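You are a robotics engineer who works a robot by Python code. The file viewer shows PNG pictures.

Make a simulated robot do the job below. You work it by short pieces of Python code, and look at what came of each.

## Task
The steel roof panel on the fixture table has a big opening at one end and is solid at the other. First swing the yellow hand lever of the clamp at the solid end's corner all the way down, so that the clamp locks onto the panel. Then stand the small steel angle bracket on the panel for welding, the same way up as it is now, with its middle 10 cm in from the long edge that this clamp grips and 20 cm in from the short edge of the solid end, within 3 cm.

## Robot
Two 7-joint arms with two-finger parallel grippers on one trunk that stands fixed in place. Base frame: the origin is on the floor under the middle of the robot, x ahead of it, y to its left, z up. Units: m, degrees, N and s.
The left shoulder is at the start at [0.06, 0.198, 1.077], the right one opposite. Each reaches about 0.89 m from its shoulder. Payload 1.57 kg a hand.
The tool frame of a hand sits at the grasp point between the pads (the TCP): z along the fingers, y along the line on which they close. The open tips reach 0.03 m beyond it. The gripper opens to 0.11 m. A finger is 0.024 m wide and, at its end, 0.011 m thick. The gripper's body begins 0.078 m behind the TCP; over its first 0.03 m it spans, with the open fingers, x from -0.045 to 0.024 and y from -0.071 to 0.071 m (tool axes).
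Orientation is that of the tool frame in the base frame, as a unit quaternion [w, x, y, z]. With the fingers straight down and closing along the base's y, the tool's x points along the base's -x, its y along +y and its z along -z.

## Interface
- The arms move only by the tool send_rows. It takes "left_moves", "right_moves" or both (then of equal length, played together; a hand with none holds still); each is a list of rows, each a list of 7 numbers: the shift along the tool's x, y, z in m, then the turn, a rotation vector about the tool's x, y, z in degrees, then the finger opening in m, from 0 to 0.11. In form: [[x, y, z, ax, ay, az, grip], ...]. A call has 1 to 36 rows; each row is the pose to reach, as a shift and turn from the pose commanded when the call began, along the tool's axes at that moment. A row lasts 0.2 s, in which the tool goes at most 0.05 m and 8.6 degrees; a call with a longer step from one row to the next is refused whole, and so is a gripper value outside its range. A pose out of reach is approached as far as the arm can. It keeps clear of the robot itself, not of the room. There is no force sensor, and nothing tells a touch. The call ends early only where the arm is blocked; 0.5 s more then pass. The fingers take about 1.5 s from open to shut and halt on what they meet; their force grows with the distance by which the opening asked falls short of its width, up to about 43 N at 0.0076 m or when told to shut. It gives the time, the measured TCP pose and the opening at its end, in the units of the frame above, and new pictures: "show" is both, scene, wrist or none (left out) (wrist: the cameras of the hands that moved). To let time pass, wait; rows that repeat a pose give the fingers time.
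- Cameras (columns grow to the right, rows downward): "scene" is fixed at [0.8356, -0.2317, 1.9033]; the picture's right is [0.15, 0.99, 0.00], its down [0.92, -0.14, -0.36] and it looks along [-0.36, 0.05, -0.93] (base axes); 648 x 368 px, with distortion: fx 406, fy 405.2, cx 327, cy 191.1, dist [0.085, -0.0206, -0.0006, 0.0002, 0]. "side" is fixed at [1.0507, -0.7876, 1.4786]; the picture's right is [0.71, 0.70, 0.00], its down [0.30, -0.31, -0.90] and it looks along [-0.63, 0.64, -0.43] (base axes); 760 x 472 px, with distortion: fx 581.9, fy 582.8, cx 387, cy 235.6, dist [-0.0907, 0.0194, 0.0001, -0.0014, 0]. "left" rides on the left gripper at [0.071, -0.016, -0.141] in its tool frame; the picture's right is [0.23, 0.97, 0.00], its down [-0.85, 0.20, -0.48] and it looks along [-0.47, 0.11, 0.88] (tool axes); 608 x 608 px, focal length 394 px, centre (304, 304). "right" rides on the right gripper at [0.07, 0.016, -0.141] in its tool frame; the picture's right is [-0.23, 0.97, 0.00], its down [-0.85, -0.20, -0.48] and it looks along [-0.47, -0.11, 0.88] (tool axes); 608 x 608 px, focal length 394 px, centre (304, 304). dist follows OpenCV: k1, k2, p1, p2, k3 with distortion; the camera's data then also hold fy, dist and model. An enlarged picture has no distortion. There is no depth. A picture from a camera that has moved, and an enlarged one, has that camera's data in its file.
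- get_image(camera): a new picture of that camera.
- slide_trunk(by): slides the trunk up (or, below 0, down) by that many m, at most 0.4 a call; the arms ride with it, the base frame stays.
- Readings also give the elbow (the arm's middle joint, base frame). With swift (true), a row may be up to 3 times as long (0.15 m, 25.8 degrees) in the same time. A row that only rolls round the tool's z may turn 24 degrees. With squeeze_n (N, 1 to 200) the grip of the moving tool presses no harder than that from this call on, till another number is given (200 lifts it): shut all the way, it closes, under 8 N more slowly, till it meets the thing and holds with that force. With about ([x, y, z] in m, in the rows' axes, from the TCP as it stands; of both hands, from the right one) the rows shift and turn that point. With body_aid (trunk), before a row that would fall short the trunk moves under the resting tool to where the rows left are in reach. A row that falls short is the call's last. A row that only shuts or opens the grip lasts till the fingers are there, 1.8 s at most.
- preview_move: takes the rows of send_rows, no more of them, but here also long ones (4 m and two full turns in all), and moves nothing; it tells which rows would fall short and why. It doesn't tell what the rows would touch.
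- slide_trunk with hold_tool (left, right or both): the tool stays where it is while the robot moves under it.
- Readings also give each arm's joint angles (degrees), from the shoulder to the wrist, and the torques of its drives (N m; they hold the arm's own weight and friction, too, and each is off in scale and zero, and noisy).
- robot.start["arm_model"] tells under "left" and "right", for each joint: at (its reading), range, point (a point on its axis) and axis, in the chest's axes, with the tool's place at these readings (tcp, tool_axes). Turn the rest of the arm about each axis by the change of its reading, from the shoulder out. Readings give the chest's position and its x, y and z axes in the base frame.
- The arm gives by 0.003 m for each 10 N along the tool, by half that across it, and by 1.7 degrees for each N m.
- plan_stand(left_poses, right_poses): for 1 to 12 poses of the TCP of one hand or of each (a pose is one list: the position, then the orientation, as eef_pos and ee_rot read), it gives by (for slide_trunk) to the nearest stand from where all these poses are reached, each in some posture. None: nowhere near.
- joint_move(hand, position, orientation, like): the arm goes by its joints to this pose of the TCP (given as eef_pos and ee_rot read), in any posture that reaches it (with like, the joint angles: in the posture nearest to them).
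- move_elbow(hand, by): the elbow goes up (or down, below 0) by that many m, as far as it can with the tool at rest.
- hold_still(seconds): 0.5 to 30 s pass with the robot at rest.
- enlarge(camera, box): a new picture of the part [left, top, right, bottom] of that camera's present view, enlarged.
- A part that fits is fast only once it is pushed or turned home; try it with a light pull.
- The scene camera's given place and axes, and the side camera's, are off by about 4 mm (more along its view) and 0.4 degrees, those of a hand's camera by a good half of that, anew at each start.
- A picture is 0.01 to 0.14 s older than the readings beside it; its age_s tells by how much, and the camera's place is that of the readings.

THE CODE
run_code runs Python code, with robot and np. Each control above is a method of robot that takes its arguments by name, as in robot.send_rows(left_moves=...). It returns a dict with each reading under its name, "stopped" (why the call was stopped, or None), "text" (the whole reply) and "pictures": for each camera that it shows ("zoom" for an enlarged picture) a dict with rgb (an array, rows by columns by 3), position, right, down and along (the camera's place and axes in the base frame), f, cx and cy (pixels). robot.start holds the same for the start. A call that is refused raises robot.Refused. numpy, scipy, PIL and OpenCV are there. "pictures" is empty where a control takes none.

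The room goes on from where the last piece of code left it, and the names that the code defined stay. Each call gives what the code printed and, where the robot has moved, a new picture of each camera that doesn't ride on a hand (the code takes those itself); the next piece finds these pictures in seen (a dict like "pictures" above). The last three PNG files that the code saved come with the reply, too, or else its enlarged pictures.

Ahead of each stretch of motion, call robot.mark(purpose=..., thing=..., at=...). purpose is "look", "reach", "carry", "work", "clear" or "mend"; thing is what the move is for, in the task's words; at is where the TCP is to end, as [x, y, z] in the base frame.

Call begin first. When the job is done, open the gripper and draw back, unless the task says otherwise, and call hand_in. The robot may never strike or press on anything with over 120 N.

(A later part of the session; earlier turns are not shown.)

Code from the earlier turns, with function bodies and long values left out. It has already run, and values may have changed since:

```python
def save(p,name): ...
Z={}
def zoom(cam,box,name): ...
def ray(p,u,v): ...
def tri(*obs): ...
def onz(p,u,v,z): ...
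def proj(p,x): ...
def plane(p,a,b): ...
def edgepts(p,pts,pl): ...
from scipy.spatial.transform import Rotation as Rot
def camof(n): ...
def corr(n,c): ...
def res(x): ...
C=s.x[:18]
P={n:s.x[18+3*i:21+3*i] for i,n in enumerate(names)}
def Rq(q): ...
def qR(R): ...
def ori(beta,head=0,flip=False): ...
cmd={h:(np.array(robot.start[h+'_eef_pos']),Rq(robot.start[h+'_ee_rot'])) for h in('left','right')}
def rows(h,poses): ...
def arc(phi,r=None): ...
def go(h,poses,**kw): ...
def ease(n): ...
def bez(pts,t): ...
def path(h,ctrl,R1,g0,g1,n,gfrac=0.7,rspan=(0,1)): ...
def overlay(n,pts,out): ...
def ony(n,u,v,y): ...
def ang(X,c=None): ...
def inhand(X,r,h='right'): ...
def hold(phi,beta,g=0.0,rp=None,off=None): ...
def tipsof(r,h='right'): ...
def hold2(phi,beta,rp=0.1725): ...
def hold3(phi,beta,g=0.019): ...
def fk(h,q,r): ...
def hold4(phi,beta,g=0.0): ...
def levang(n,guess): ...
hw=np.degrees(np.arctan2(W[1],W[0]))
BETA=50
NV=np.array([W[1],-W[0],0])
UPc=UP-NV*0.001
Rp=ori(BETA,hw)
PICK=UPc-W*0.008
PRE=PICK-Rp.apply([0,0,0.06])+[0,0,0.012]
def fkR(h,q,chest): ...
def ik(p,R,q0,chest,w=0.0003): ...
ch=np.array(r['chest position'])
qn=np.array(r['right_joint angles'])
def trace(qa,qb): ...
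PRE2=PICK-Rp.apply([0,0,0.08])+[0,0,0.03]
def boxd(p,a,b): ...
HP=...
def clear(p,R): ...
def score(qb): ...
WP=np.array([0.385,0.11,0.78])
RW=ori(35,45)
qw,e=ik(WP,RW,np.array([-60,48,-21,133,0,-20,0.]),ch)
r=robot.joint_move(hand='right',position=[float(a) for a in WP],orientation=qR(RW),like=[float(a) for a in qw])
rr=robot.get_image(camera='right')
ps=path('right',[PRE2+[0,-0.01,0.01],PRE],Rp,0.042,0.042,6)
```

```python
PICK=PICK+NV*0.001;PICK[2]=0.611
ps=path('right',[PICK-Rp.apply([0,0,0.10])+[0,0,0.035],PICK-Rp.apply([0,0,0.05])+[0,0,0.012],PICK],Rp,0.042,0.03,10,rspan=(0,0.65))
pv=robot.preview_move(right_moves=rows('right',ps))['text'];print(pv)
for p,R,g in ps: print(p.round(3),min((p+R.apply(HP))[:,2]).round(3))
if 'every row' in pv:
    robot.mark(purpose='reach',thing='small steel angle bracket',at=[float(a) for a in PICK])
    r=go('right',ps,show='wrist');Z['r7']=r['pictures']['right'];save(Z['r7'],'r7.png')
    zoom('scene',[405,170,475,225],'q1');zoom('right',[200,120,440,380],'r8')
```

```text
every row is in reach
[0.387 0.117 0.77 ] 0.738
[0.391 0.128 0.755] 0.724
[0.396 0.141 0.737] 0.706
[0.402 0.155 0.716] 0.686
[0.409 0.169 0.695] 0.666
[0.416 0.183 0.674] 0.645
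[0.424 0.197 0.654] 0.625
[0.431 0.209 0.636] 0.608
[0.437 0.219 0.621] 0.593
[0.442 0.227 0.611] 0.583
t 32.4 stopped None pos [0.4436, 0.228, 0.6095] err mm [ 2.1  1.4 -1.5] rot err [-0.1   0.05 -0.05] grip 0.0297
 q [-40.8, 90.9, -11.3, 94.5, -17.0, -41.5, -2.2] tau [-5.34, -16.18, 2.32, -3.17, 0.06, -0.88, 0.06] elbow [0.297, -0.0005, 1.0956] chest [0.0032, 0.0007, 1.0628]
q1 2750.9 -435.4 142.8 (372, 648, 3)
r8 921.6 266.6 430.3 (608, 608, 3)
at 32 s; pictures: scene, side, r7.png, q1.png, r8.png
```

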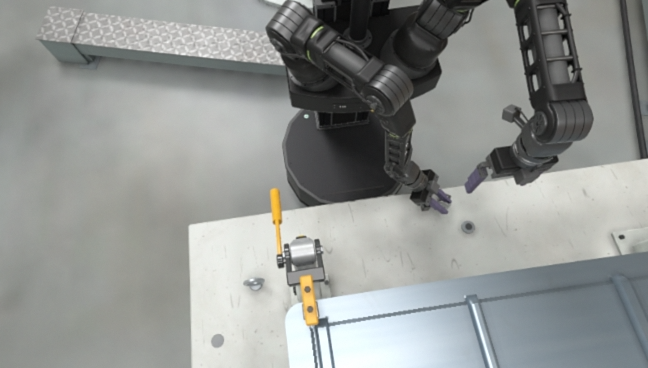

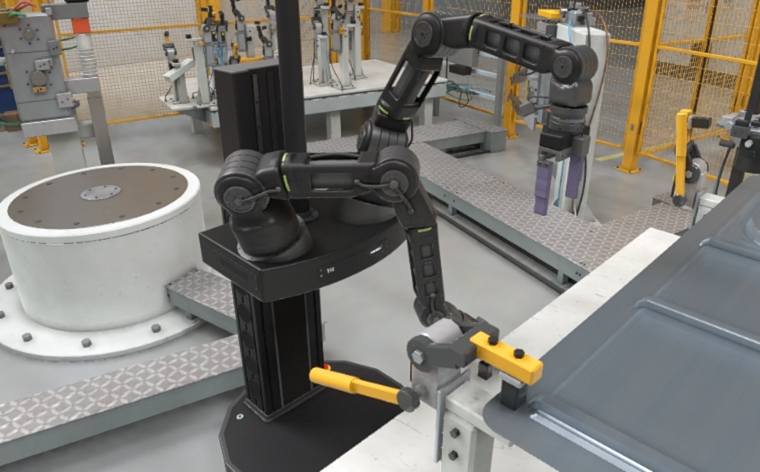

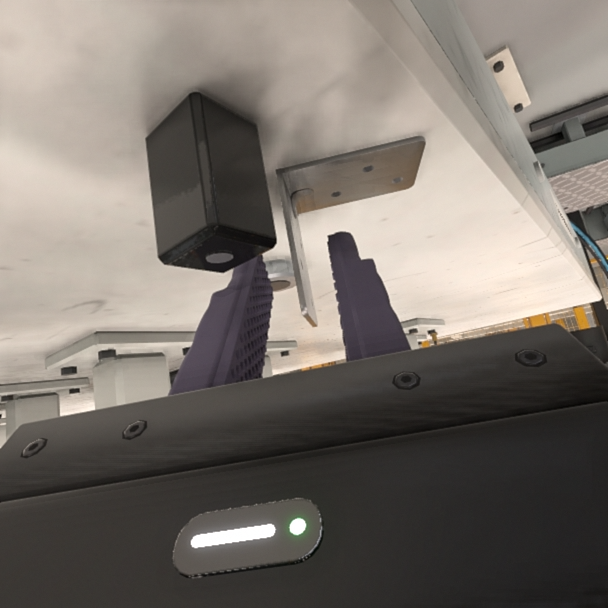

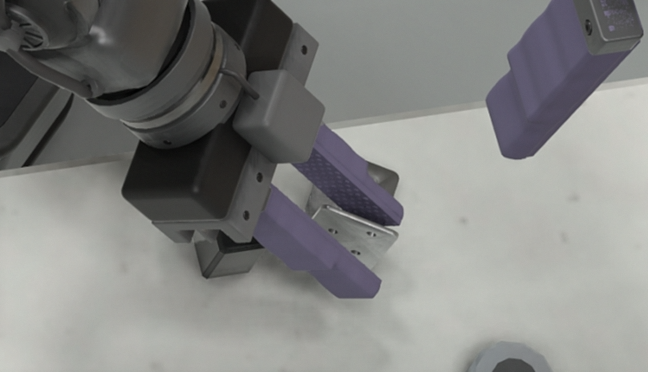

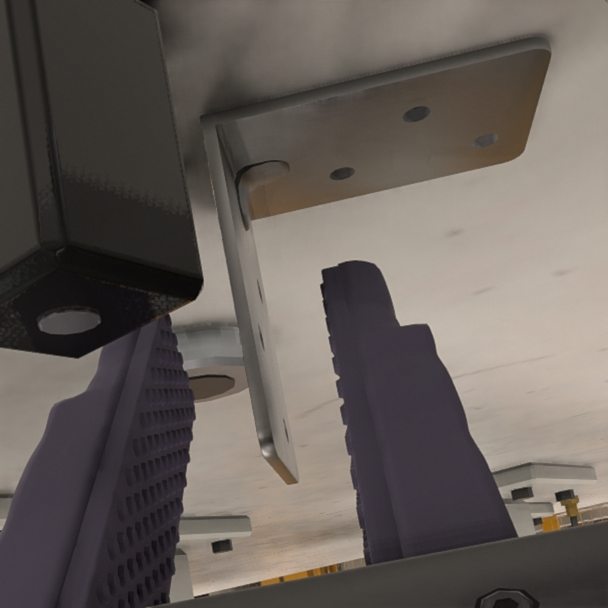

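```python
zoom('side',[535,320,655,410],'s1');zoom('scene',[315,295,405,350],'s2');zoom('side',[600,370,760,472],'s3')
```

```text
s1 2919.2 -687.0 -426.2 (473, 760, 3)
s2 2792.1 98.8 -710.3 (372, 648, 3)
s3 2449.0 -905.9 -575.1 (473, 760, 3)
at 32 s; pictures: s1.png, s2.png, s3.png
```

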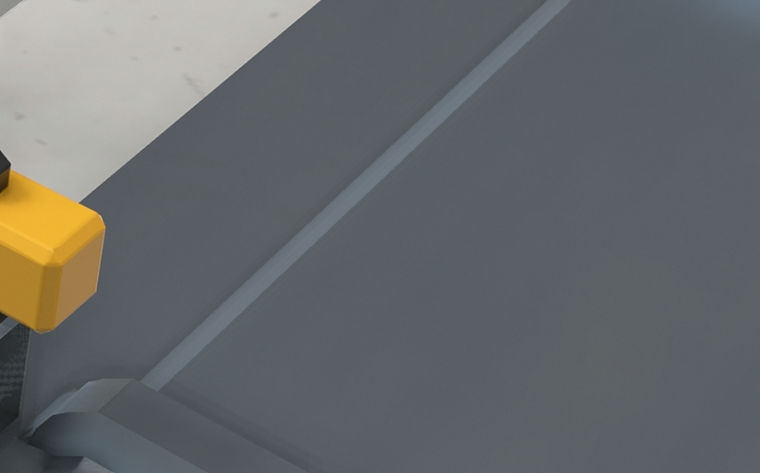

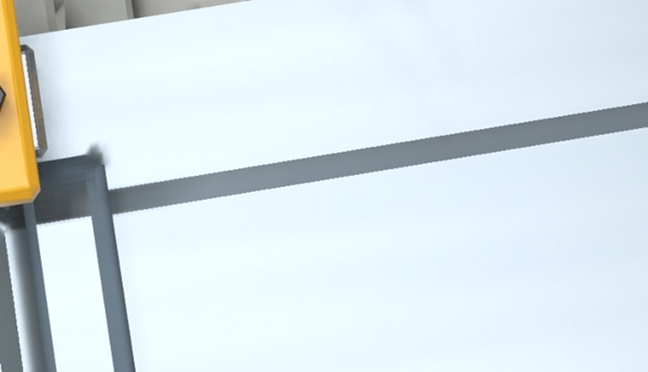

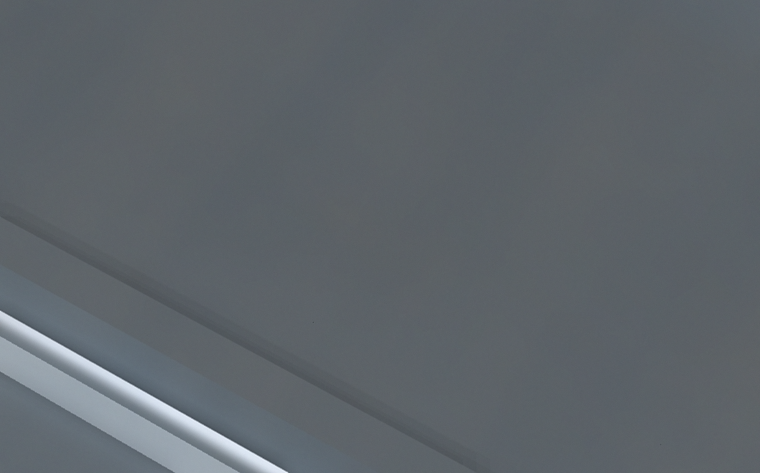

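```python
for n in('s1','s2','s3'):Z[n+'_c']=corr(n,C)
print('edge   ',edgepts('s2_c',[(30,34),(245,1)],plane('s1_c',(80,203),(320,0))))
print('step out',edgepts('s2_c',[(110,189),(380,145),(647,102)],plane('s1_c',(141,380),(546,0))))
print('step in ',edgepts('s2_c',[(114,214),(380,171),(647,127)],plane('s1_c',(159,390),(572,0))))
print('rib top right edge',edgepts('s2_c',[(92,215),(114,371)],plane('s3_c',(0,214),(480,472))))
print('short edge foot of step',edgepts('c2_c',[(192,230),(208,371)],plane('s3_c',(0,371),(176,472))))
print('short edge top of step',edgepts('c2_c',[(203,230),(220,371)],plane('s3_c',(0,336),(238,472))))
```

```text
edge    [array([ 0.7301, -0.2334,  0.9486]), array([ 0.7305, -0.1614,  0.9497])]
step out [array([ 0.7825, -0.2148,  0.9506]), array([ 0.7824, -0.1258,  0.9506]), array([ 0.7825, -0.0369,  0.9511])]
step in  [array([ 0.7906, -0.2148,  0.9559]), array([ 0.7906, -0.1279,  0.9559]), array([ 0.7904, -0.0396,  0.9554])]
rib top right edge [array([ 0.7904, -0.2219,  0.9687]), array([ 0.837 , -0.2222,  0.9688])]
short edge foot of step [array([ 0.7914, -0.2565,  0.9478]), array([ 0.8663, -0.2579,  0.9497])]
short edge top of step [array([ 0.7927, -0.2501,  0.954 ]), array([ 0.8672, -0.2512,  0.9549])]
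at 32 s; pictures: none, as the robot has not moved
```

```python
pm=np.array(r['right_eef_pos']);cmd['right']=(pm,cmd['right'][1]);GR=pm.copy()
TGT=np.array([0.7305+0.10,-0.3100+0.20,0.955])
loc=Rot.from_euler('z',hw,degrees=True).inv().apply(UPc-GR);print('upright centre from TCP (along, left)',loc[:2])
Rpl=ori(BETA,0);PLACE=np.array([TGT[0]-loc[0],TGT[1]-0.023,TGT[2]+GR[2]-0.5602]);print(PLACE)
HOV=PLACE+[0,0,0.008]
ps=path('right',[GR+[0,0,0.22],[0.43,0.05,0.95],[0.56,-0.10,1.13],PLACE+[-0.02,0,0.10],HOV],Rpl,0,0,24,rspan=(0.08,0.8))
for p,R,g in ps: print(p.round(3),'clear',round(clear(p,R),3),'left',round(min(boxd(x,(0.46,0.125,1.035),(0.6,0.275,1.4)) for x in p+R.apply(np.vstack([HP,[[0,0.06,0.04]]]))),3))
pv=robot.preview_move(right_moves=rows('right',ps))['text'];print(pv)
```

```text
upright centre from TCP (along, left) [0.00573821 0.00205928]
[ 0.82476179 -0.133       1.0043    ]
[0.444 0.227 0.629] clear 0.305 left 0.321
[0.443 0.225 0.653] clear 0.292 left 0.298
[0.443 0.221 0.68 ] clear 0.278 left 0.271
[0.444 0.213 0.709] clear 0.267 left 0.241
[0.445 0.201 0.741] clear 0.259 left 0.21
[0.447 0.186 0.773] clear 0.254 left 0.177
[0.45  0.168 0.807] clear 0.252 left 0.147
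[0.456 0.146 0.84 ] clear 0.24 left 0.122
[0.464 0.122 0.873] clear 0.224 left 0.1
[0.476 0.096 0.905] clear 0.21 left 0.066
[0.491 0.07  0.935] clear 0.196 left 0.035
[0.509 0.042 0.964] clear 0.177 left 0.032
[0.532 0.015 0.991] clear 0.149 left 0.054
[ 0.557 -0.011  1.014] clear 0.123 left 0.076
[ 0.586 -0.035  1.034] clear 0.096 left 0.097
[ 0.617 -0.057  1.05 ] clear 0.076 left 0.116
[ 0.65  -0.076  1.062] clear 0.068 left 0.133
[ 0.684 -0.093  1.069] clear 0.066 left 0.148
[ 0.717 -0.107  1.071] clear 0.06 left 0.166
[ 0.749 -0.117  1.068] clear 0.05 left 0.186
[ 0.777 -0.125  1.06 ] clear 0.042 left 0.206
[ 0.801 -0.13   1.047] clear 0.034 left 0.223
[ 0.817 -0.132  1.03 ] clear 0.017 left 0.234
[ 0.825 -0.133  1.012] clear 0.0 left 0.239
every row is in reach
at 32 s; pictures: scene, side
```

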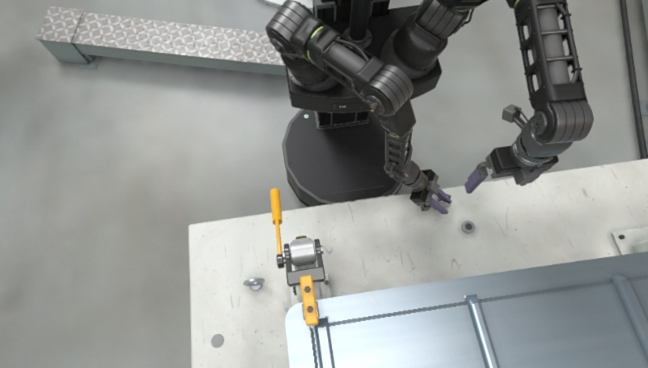

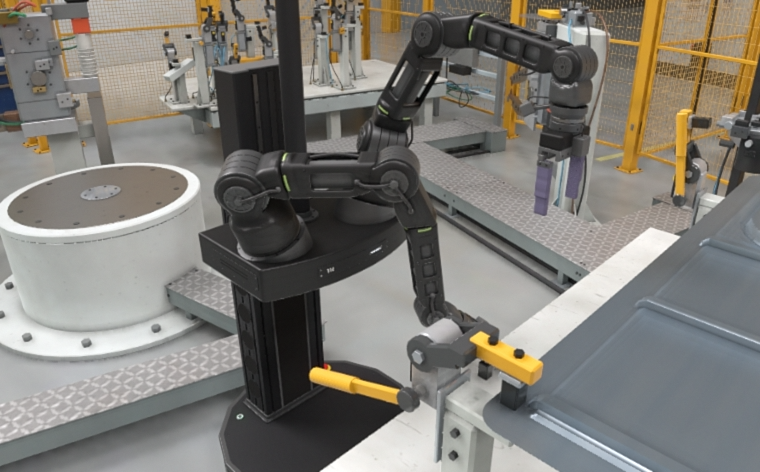

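```python
def clear2(p,R):
    return min(min(boxd(x,(0.585,-0.325,0.55),(0.715,-0.205,1.04)),boxd(x,(0.68,-0.27,0.95),(0.79,-0.232,1.045))) for x in p+R.apply(HP))
Rpl=ori(BETA,-3);PLACE=PLACE+[-0.001,0.001,0];HOV=PLACE+[0,0,0.008]
ps=path('right',[GR+[0,0,0.20],[0.43,-0.03,0.88],[0.55,-0.11,1.12],PLACE+[-0.02,0.005,0.10],HOV],Rpl,0,0,24,rspan=(0.08,0.7))
cl=min(clear2(p,R) for p,R,g in ps);lf=min(boxd(x,(0.46,0.125,1.035),(0.6,0.275,1.4)) for p,R,g in ps for x in p+R.apply(np.vstack([HP,[[0,0.06,0.04]]])))
print(cl,lf,[p.round(3).tolist() for p,R,g in ps[:4]+ps[14:]])
pv=robot.preview_move(right_moves=rows('right',ps))['text'];print(pv)
if 'every row' in pv and cl>0.025 and lf>0.05:
    r=go('right',[(GR,cmd['right'][1],0.0)],show='wrist');Z['r9']=r['pictures']['right'];save(Z['r9'],'r9.png')
    robot.mark(purpose='carry',thing='small steel angle bracket',at=[float(a) for a in PLACE])
    r=go('right',ps,show='wrist');Z['r10']=r['pictures']['right'];save(Z['r10'],'r10.png')
    zoom('side',[580,290,720,410],'t1')
```

```text
0.030838961099320328 0.05784957868888983 [[0.444, 0.227, 0.629], [0.443, 0.223, 0.652], [0.443, 0.216, 0.677], [0.444, 0.204, 0.705], [0.584, -0.058, 1.012], [0.615, -0.076, 1.032], [0.648, -0.091, 1.047], [0.681, -0.103, 1.058], [0.715, -0.113, 1.063], [0.747, -0.12, 1.063], [0.776, -0.125, 1.057], [0.799, -0.129, 1.046], [0.816, -0.131, 1.03], [0.824, -0.132, 1.012]]
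every row is in reach
t 33.4 stopped None pos [0.4423, 0.2261, 0.6087] err mm [-1.3 -1.9 -0.8] rot err [-0.26  0.13 -0.12] grip 0.0017
 q [-40.8, 90.9, -11.3, 94.6, -17.0, -41.4, -2.2] tau [-4.68, -16.32, 2.22, -3.35, -0.11, -0.99, 0.1] elbow [0.297, -0.0005, 1.0956] chest [0.0032, 0.0007, 1.0628]
t 38.7 stopped None pos [0.8222, -0.1339, 1.0136] err mm [-1.6 -1.9  1.3] rot err [-0.25 -0.1  -0.28] grip 0.0017
 q [-40.0, 66.0, -64.3, 62.4, 47.6, 26.8, -14.4] tau [-8.16, -17.18, -3.9, -7.0, 0.13, -1.11, 0.02] elbow [0.3014, -0.0886, 1.219] chest [0.0025, 0.0006, 1.0635]
t1 2179.5 -635.3 -205.9 (473, 760, 3)
at 39 s; pictures: scene, side, r9.png, r10.png, t1.png
```

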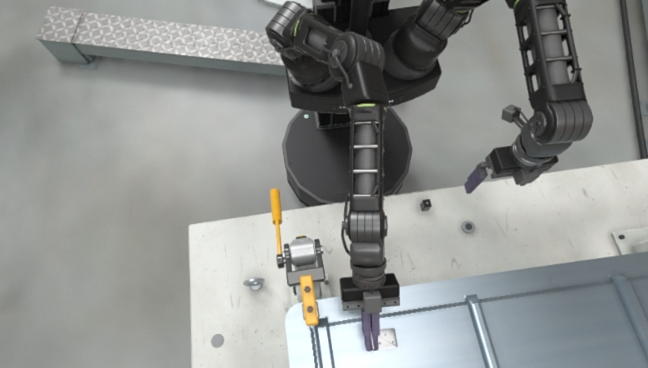

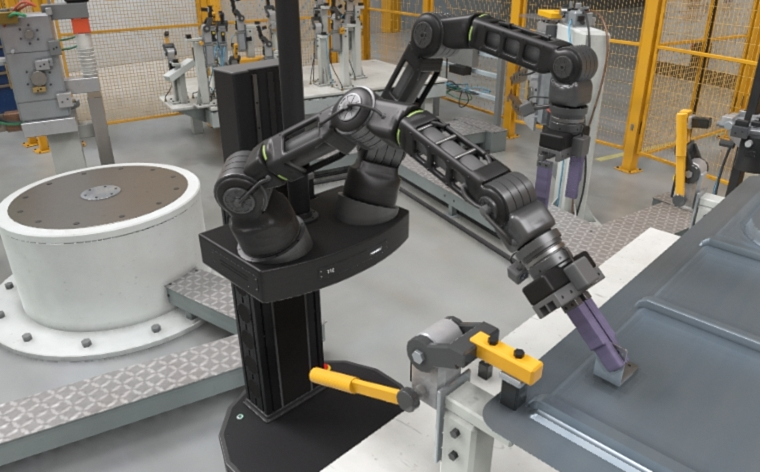

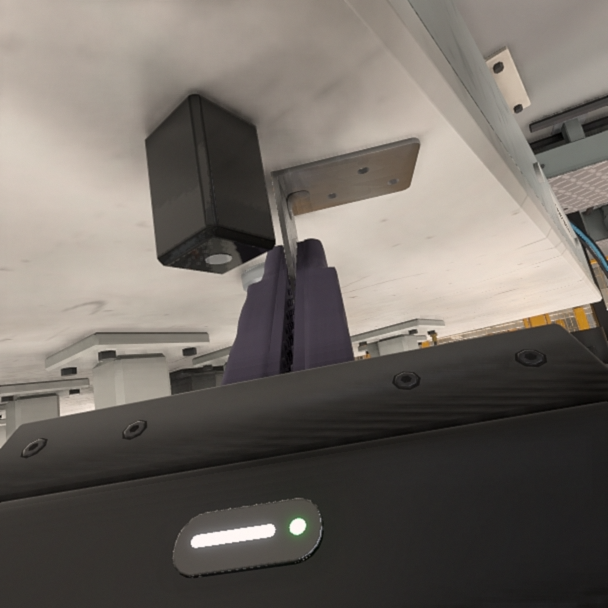

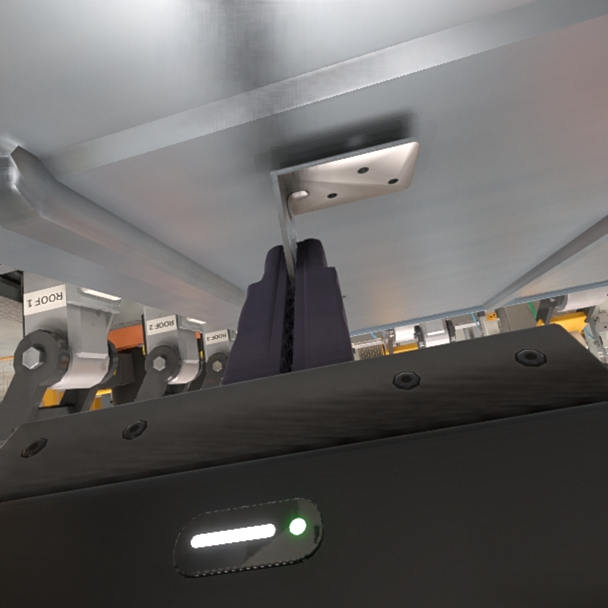

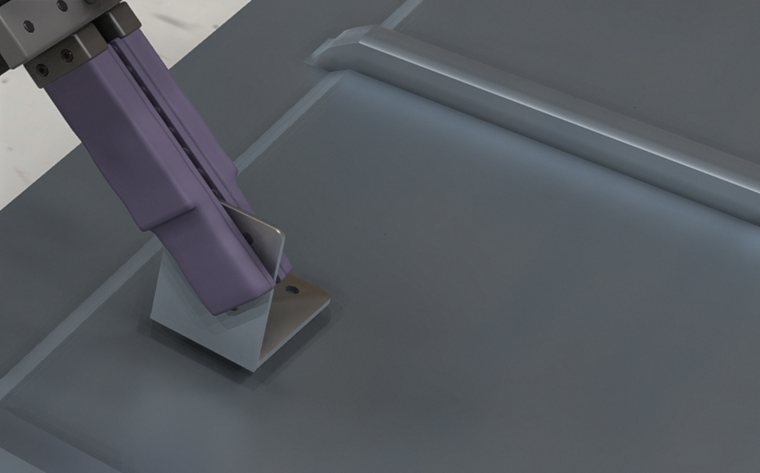

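```python
zoom('scene',[350,305,420,362],'t2');zoom('right',[220,40,440,260],'t3')
print('side, on y plane',ony('t1',150,318,-0.1339-0.0013+0.0008),ony('t1',254,371,-0.1339-0.0013-0.0013))
```

```text
t2 2699.1 -57.4 -751.3 (372, 648, 3)
t3 1089.2 232.1 729.6 (608, 608, 3)
side, on y plane [ 0.8099467 -0.1344     0.9617432] [ 0.84993695 -0.1365      0.96233934]
at 39 s; pictures: t2.png, t3.png
```

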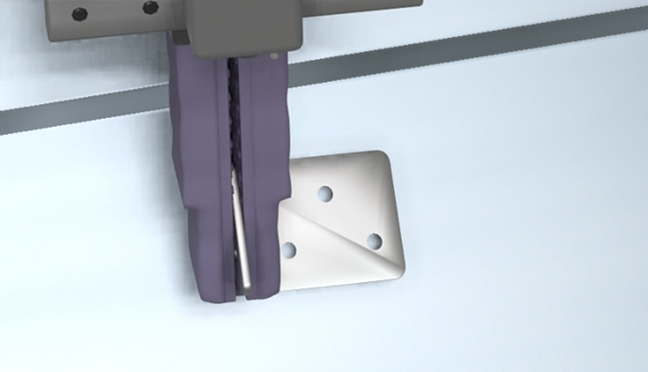

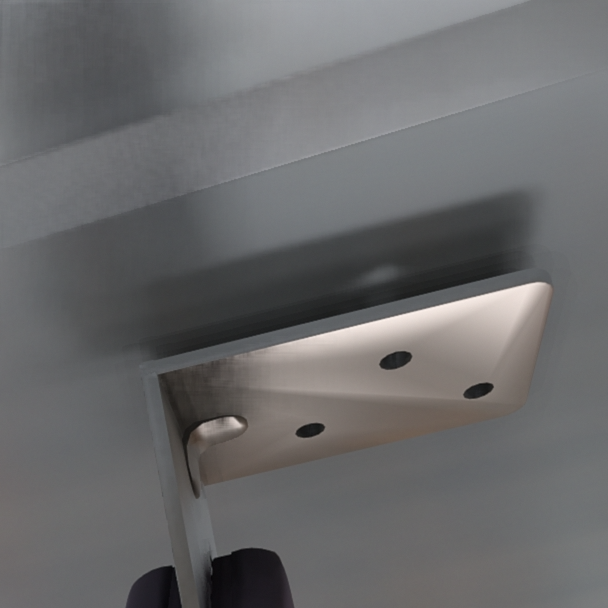

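```python
Z['t2_c']=corr('t2',C)
a=onz('t2_c',387,150,0.965);b=onz('t2_c',407,277,0.965);u1=onz('t2_c',233,172,1.023);u2=onz('t2_c',247,292,1.023);print('foot end',a,b,'upright',u1,u2)
st=onz('t2_c',450,58,0.955);print('step inner',st)
def onx(n,u,v,x):
    o,d=ray(Z[n],u,v);return (o+d*(x-o[0])/d[0]).round(4)
print('step',onx('t3',150,199,st[0]),onx('t3',450,116,st[0]))
xb=a[0]-0.003
print('foot back bottom edge',onx('t3',142,363,xb),onx('t3',530,268,a[0]))
```

```text
foot end [ 0.8149 -0.0758  0.965 ] [ 0.8541 -0.0776  0.965 ] upright [ 0.8154 -0.1336  1.023 ] [ 0.8498 -0.136   1.023 ]
step inner [ 0.7892 -0.047   0.955 ]
step [ 0.7892 -0.1275  0.9548] [ 0.7892 -0.0897  0.9558]
foot back bottom edge [ 0.8119 -0.1366  0.9628] [ 0.8149 -0.0802  0.9628]
at 39 s; pictures: none, as the robot has not moved
```

```python
p0,R0=cmd['right'];D=np.array([-0.002,0,-0.0085])
robot.mark(purpose='carry',thing='small steel angle bracket',at=[float(a) for a in np.array(r['right_eef_pos'])+D])
r=go('right',[(p0+D*0.65,R0,0.0),(p0+D,R0,0.0)],show='wrist');Z['r11']=r['pictures']['right']
zoom('right',[220,40,440,260],'u1');zoom('side',[580,290,720,410],'u2')
```

```text
t 39.3 stopped None pos [0.8188, -0.1345, 1.0052] err mm [-3.  -2.5  1.4] rot err [-0.14 -0.05 -0.23] grip 0.0017
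 q [-40.3, 65.8, -63.3, 64.1, 47.9, 25.2, -15.3] tau [-7.92, -16.23, -4.37, -7.83, 0.04, -1.03, 0.14] elbow [0.3014, -0.0855, 1.2228] chest [0.0024, 0.0006, 1.0635]
u1 1089.2 232.1 729.6 (608, 608, 3)
u2 2179.5 -635.3 -205.9 (473, 760, 3)
at 39 s; pictures: scene, side, u1.png, u2.png
```

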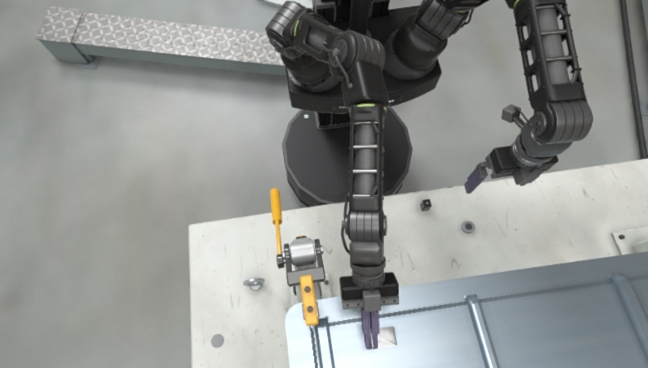

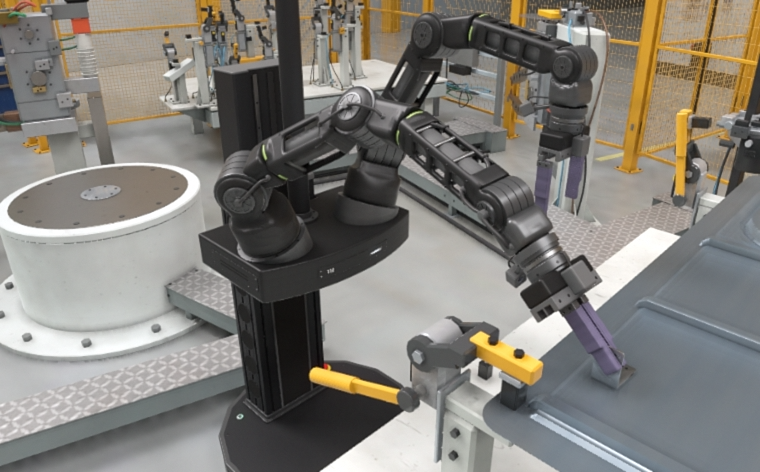

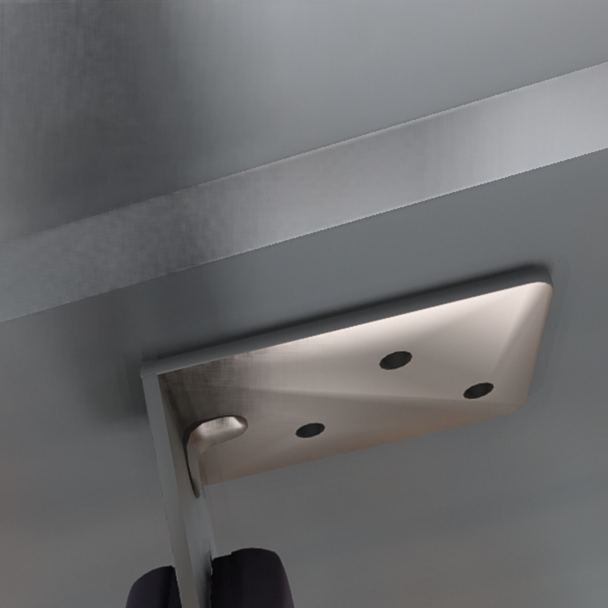

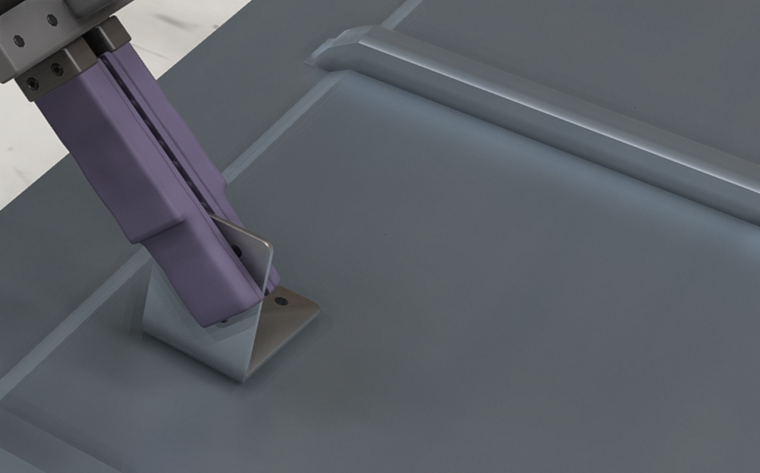

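```python
p0,R0=cmd['right'];p1=p0+[0,0,-0.002];END=np.array([0.69,-0.11,1.14])
keep=cmd['right'];cmd['right']=(p1,R0)
back=path('right',[p1-R0.apply([0,0,0.09])+[0,0,0.01],END],R0,0.034,0.034,7);cmd['right']=keep
back=[(p,R,g) for (p,R,_),g in zip(back,[0.034,0.034,0.034,0.05,0.065,0.08,0.08])]
print(min(clear2(p,R) for p,R,g in back))
pv=robot.preview_move(right_moves=rows('right',[(p1,R0,0.0),(p1,R0,0.034)]+back))['text'];print(pv)
if 'every row' in pv:
    r=go('right',[(p1,R0,0.0),(p1,R0,0.034)])
    robot.mark(purpose='clear',thing='small steel angle bracket',at=[float(a) for a in END])
    r=go('right',back,show='wrist');Z['r12']=r['pictures']['right'];save(Z['r12'],'r12.png')
    zoom('scene',[275,285,425,368],'v1');zoom('side',[460,300,680,440],'v2')
```

```text
0.017449769735357924
every row is in reach
t 40.4 stopped None pos [0.8192, -0.1338, 1.0042] err mm [-2.6 -1.8  2.4] rot err [-0.35  0.06 -0.32] grip 0.0339
 q [-40.1, 65.9, -63.3, 64.0, 47.9, 25.2, -15.3] tau [-7.44, -16.16, -4.05, -7.17, 0.08, -1.03, 0.07] elbow [0.3008, -0.0864, 1.2207] chest [0.0024, 0.0006, 1.0635]
t 42.4 stopped None pos [0.6869, -0.1101, 1.1433] err mm [-3.1 -0.1  3.3] rot err [-0.14 -0.05 -0.23] grip 0.0798
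 q [-72.8, 50.0, -82.8, 89.4, 38.9, 31.4, -11.8] tau [-5.35, -8.39, -4.23, -7.73, 0.03, -0.92, 0.12] elbow [0.1645, -0.0596, 1.319] chest [0.0025, -0.0002, 1.0628]
v1 1767.3 225.2 -397.4 (372, 648, 3)
v2 1870.7 -226.3 -207.3 (473, 760, 3)
at 42 s; pictures: scene, side, r12.png, v1.png, v2.png
```

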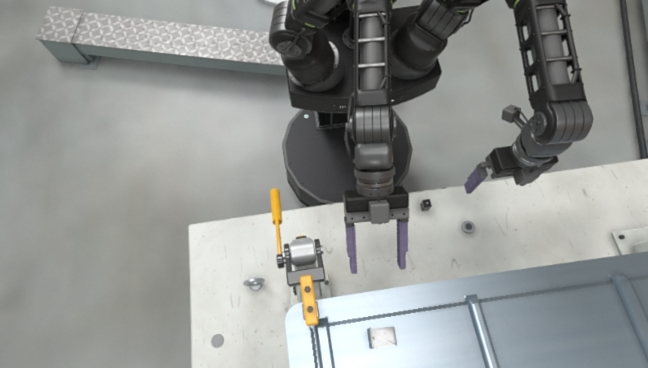

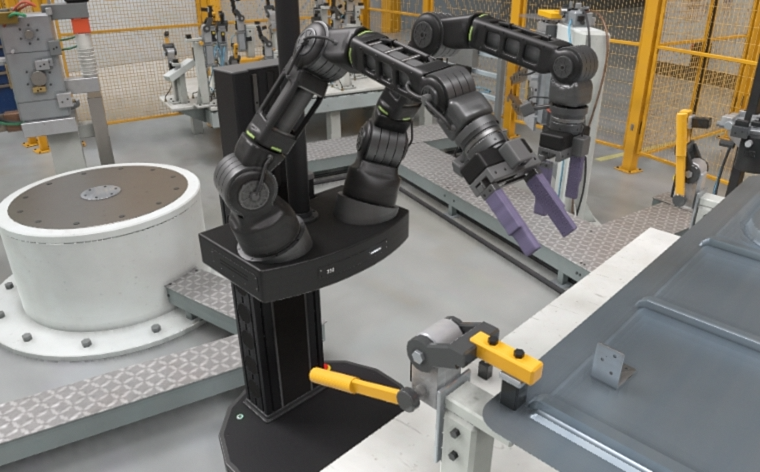

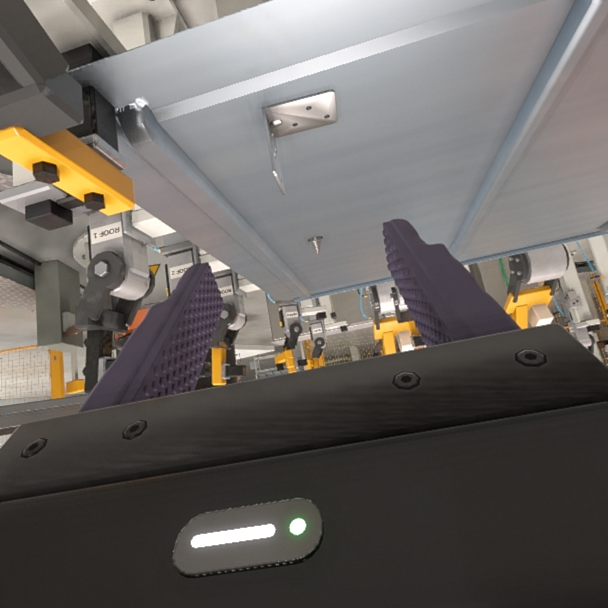

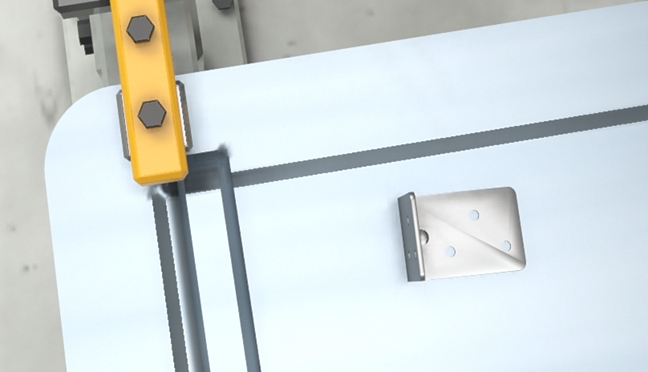

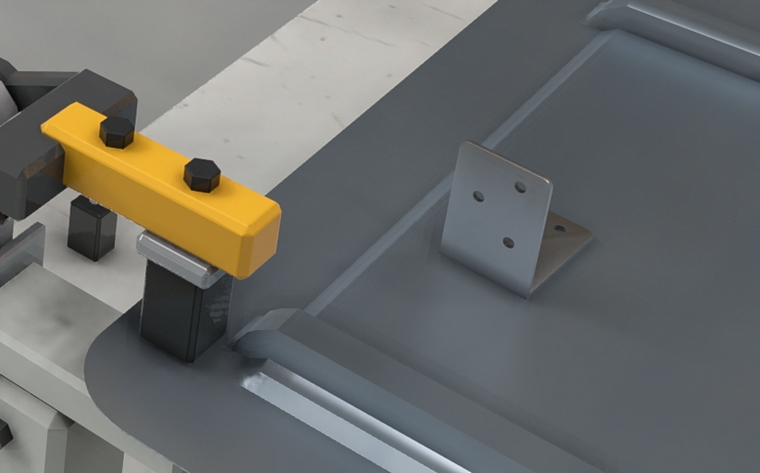

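```python
Z['v1_c']=corr('v1',C)
c=np.mean([onz('v1_c',*q,0.956) for q in[(397,196),(409,282),(516,186),(527,269)]],0);print('middle',c)
def dl(a,b):
    a=onz('v1_c',*a,0.95);b=onz('v1_c',*b,0.95);d=(b-a)/np.linalg.norm(b-a);return abs(np.cross(d,c-a)[2])
print('from long edge',dl((190,73),(647,1)),'from short edge',dl((45,165),(66,371)))
zoom('side',[270,290,560,472],'w1');print('lever',levang('w1',111))
zoom('scene',[412,183,462,220],'w2')
```

```text
middle [ 0.829325 -0.10515   0.956   ]
from long edge 0.09867437876488931 from short edge 0.20450111984230812
w1 1468.3 306.1 -137.3 (473, 760, 3)
lever (110.1, 110.7)
w2 4084.1 -774.9 81.5 (372, 648, 3)
at 42 s; pictures: w1.png, w2.png
```

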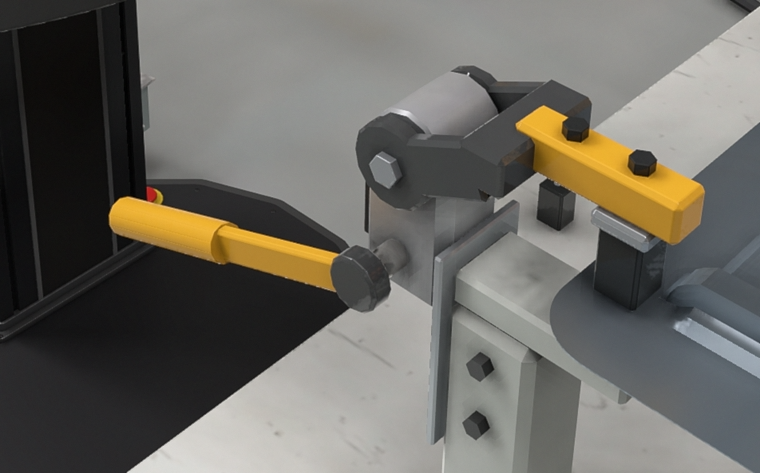

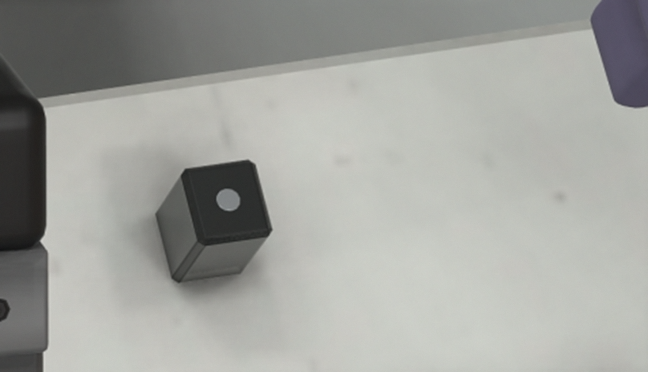

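Request:
hand_in()

```text
Handed in.
```

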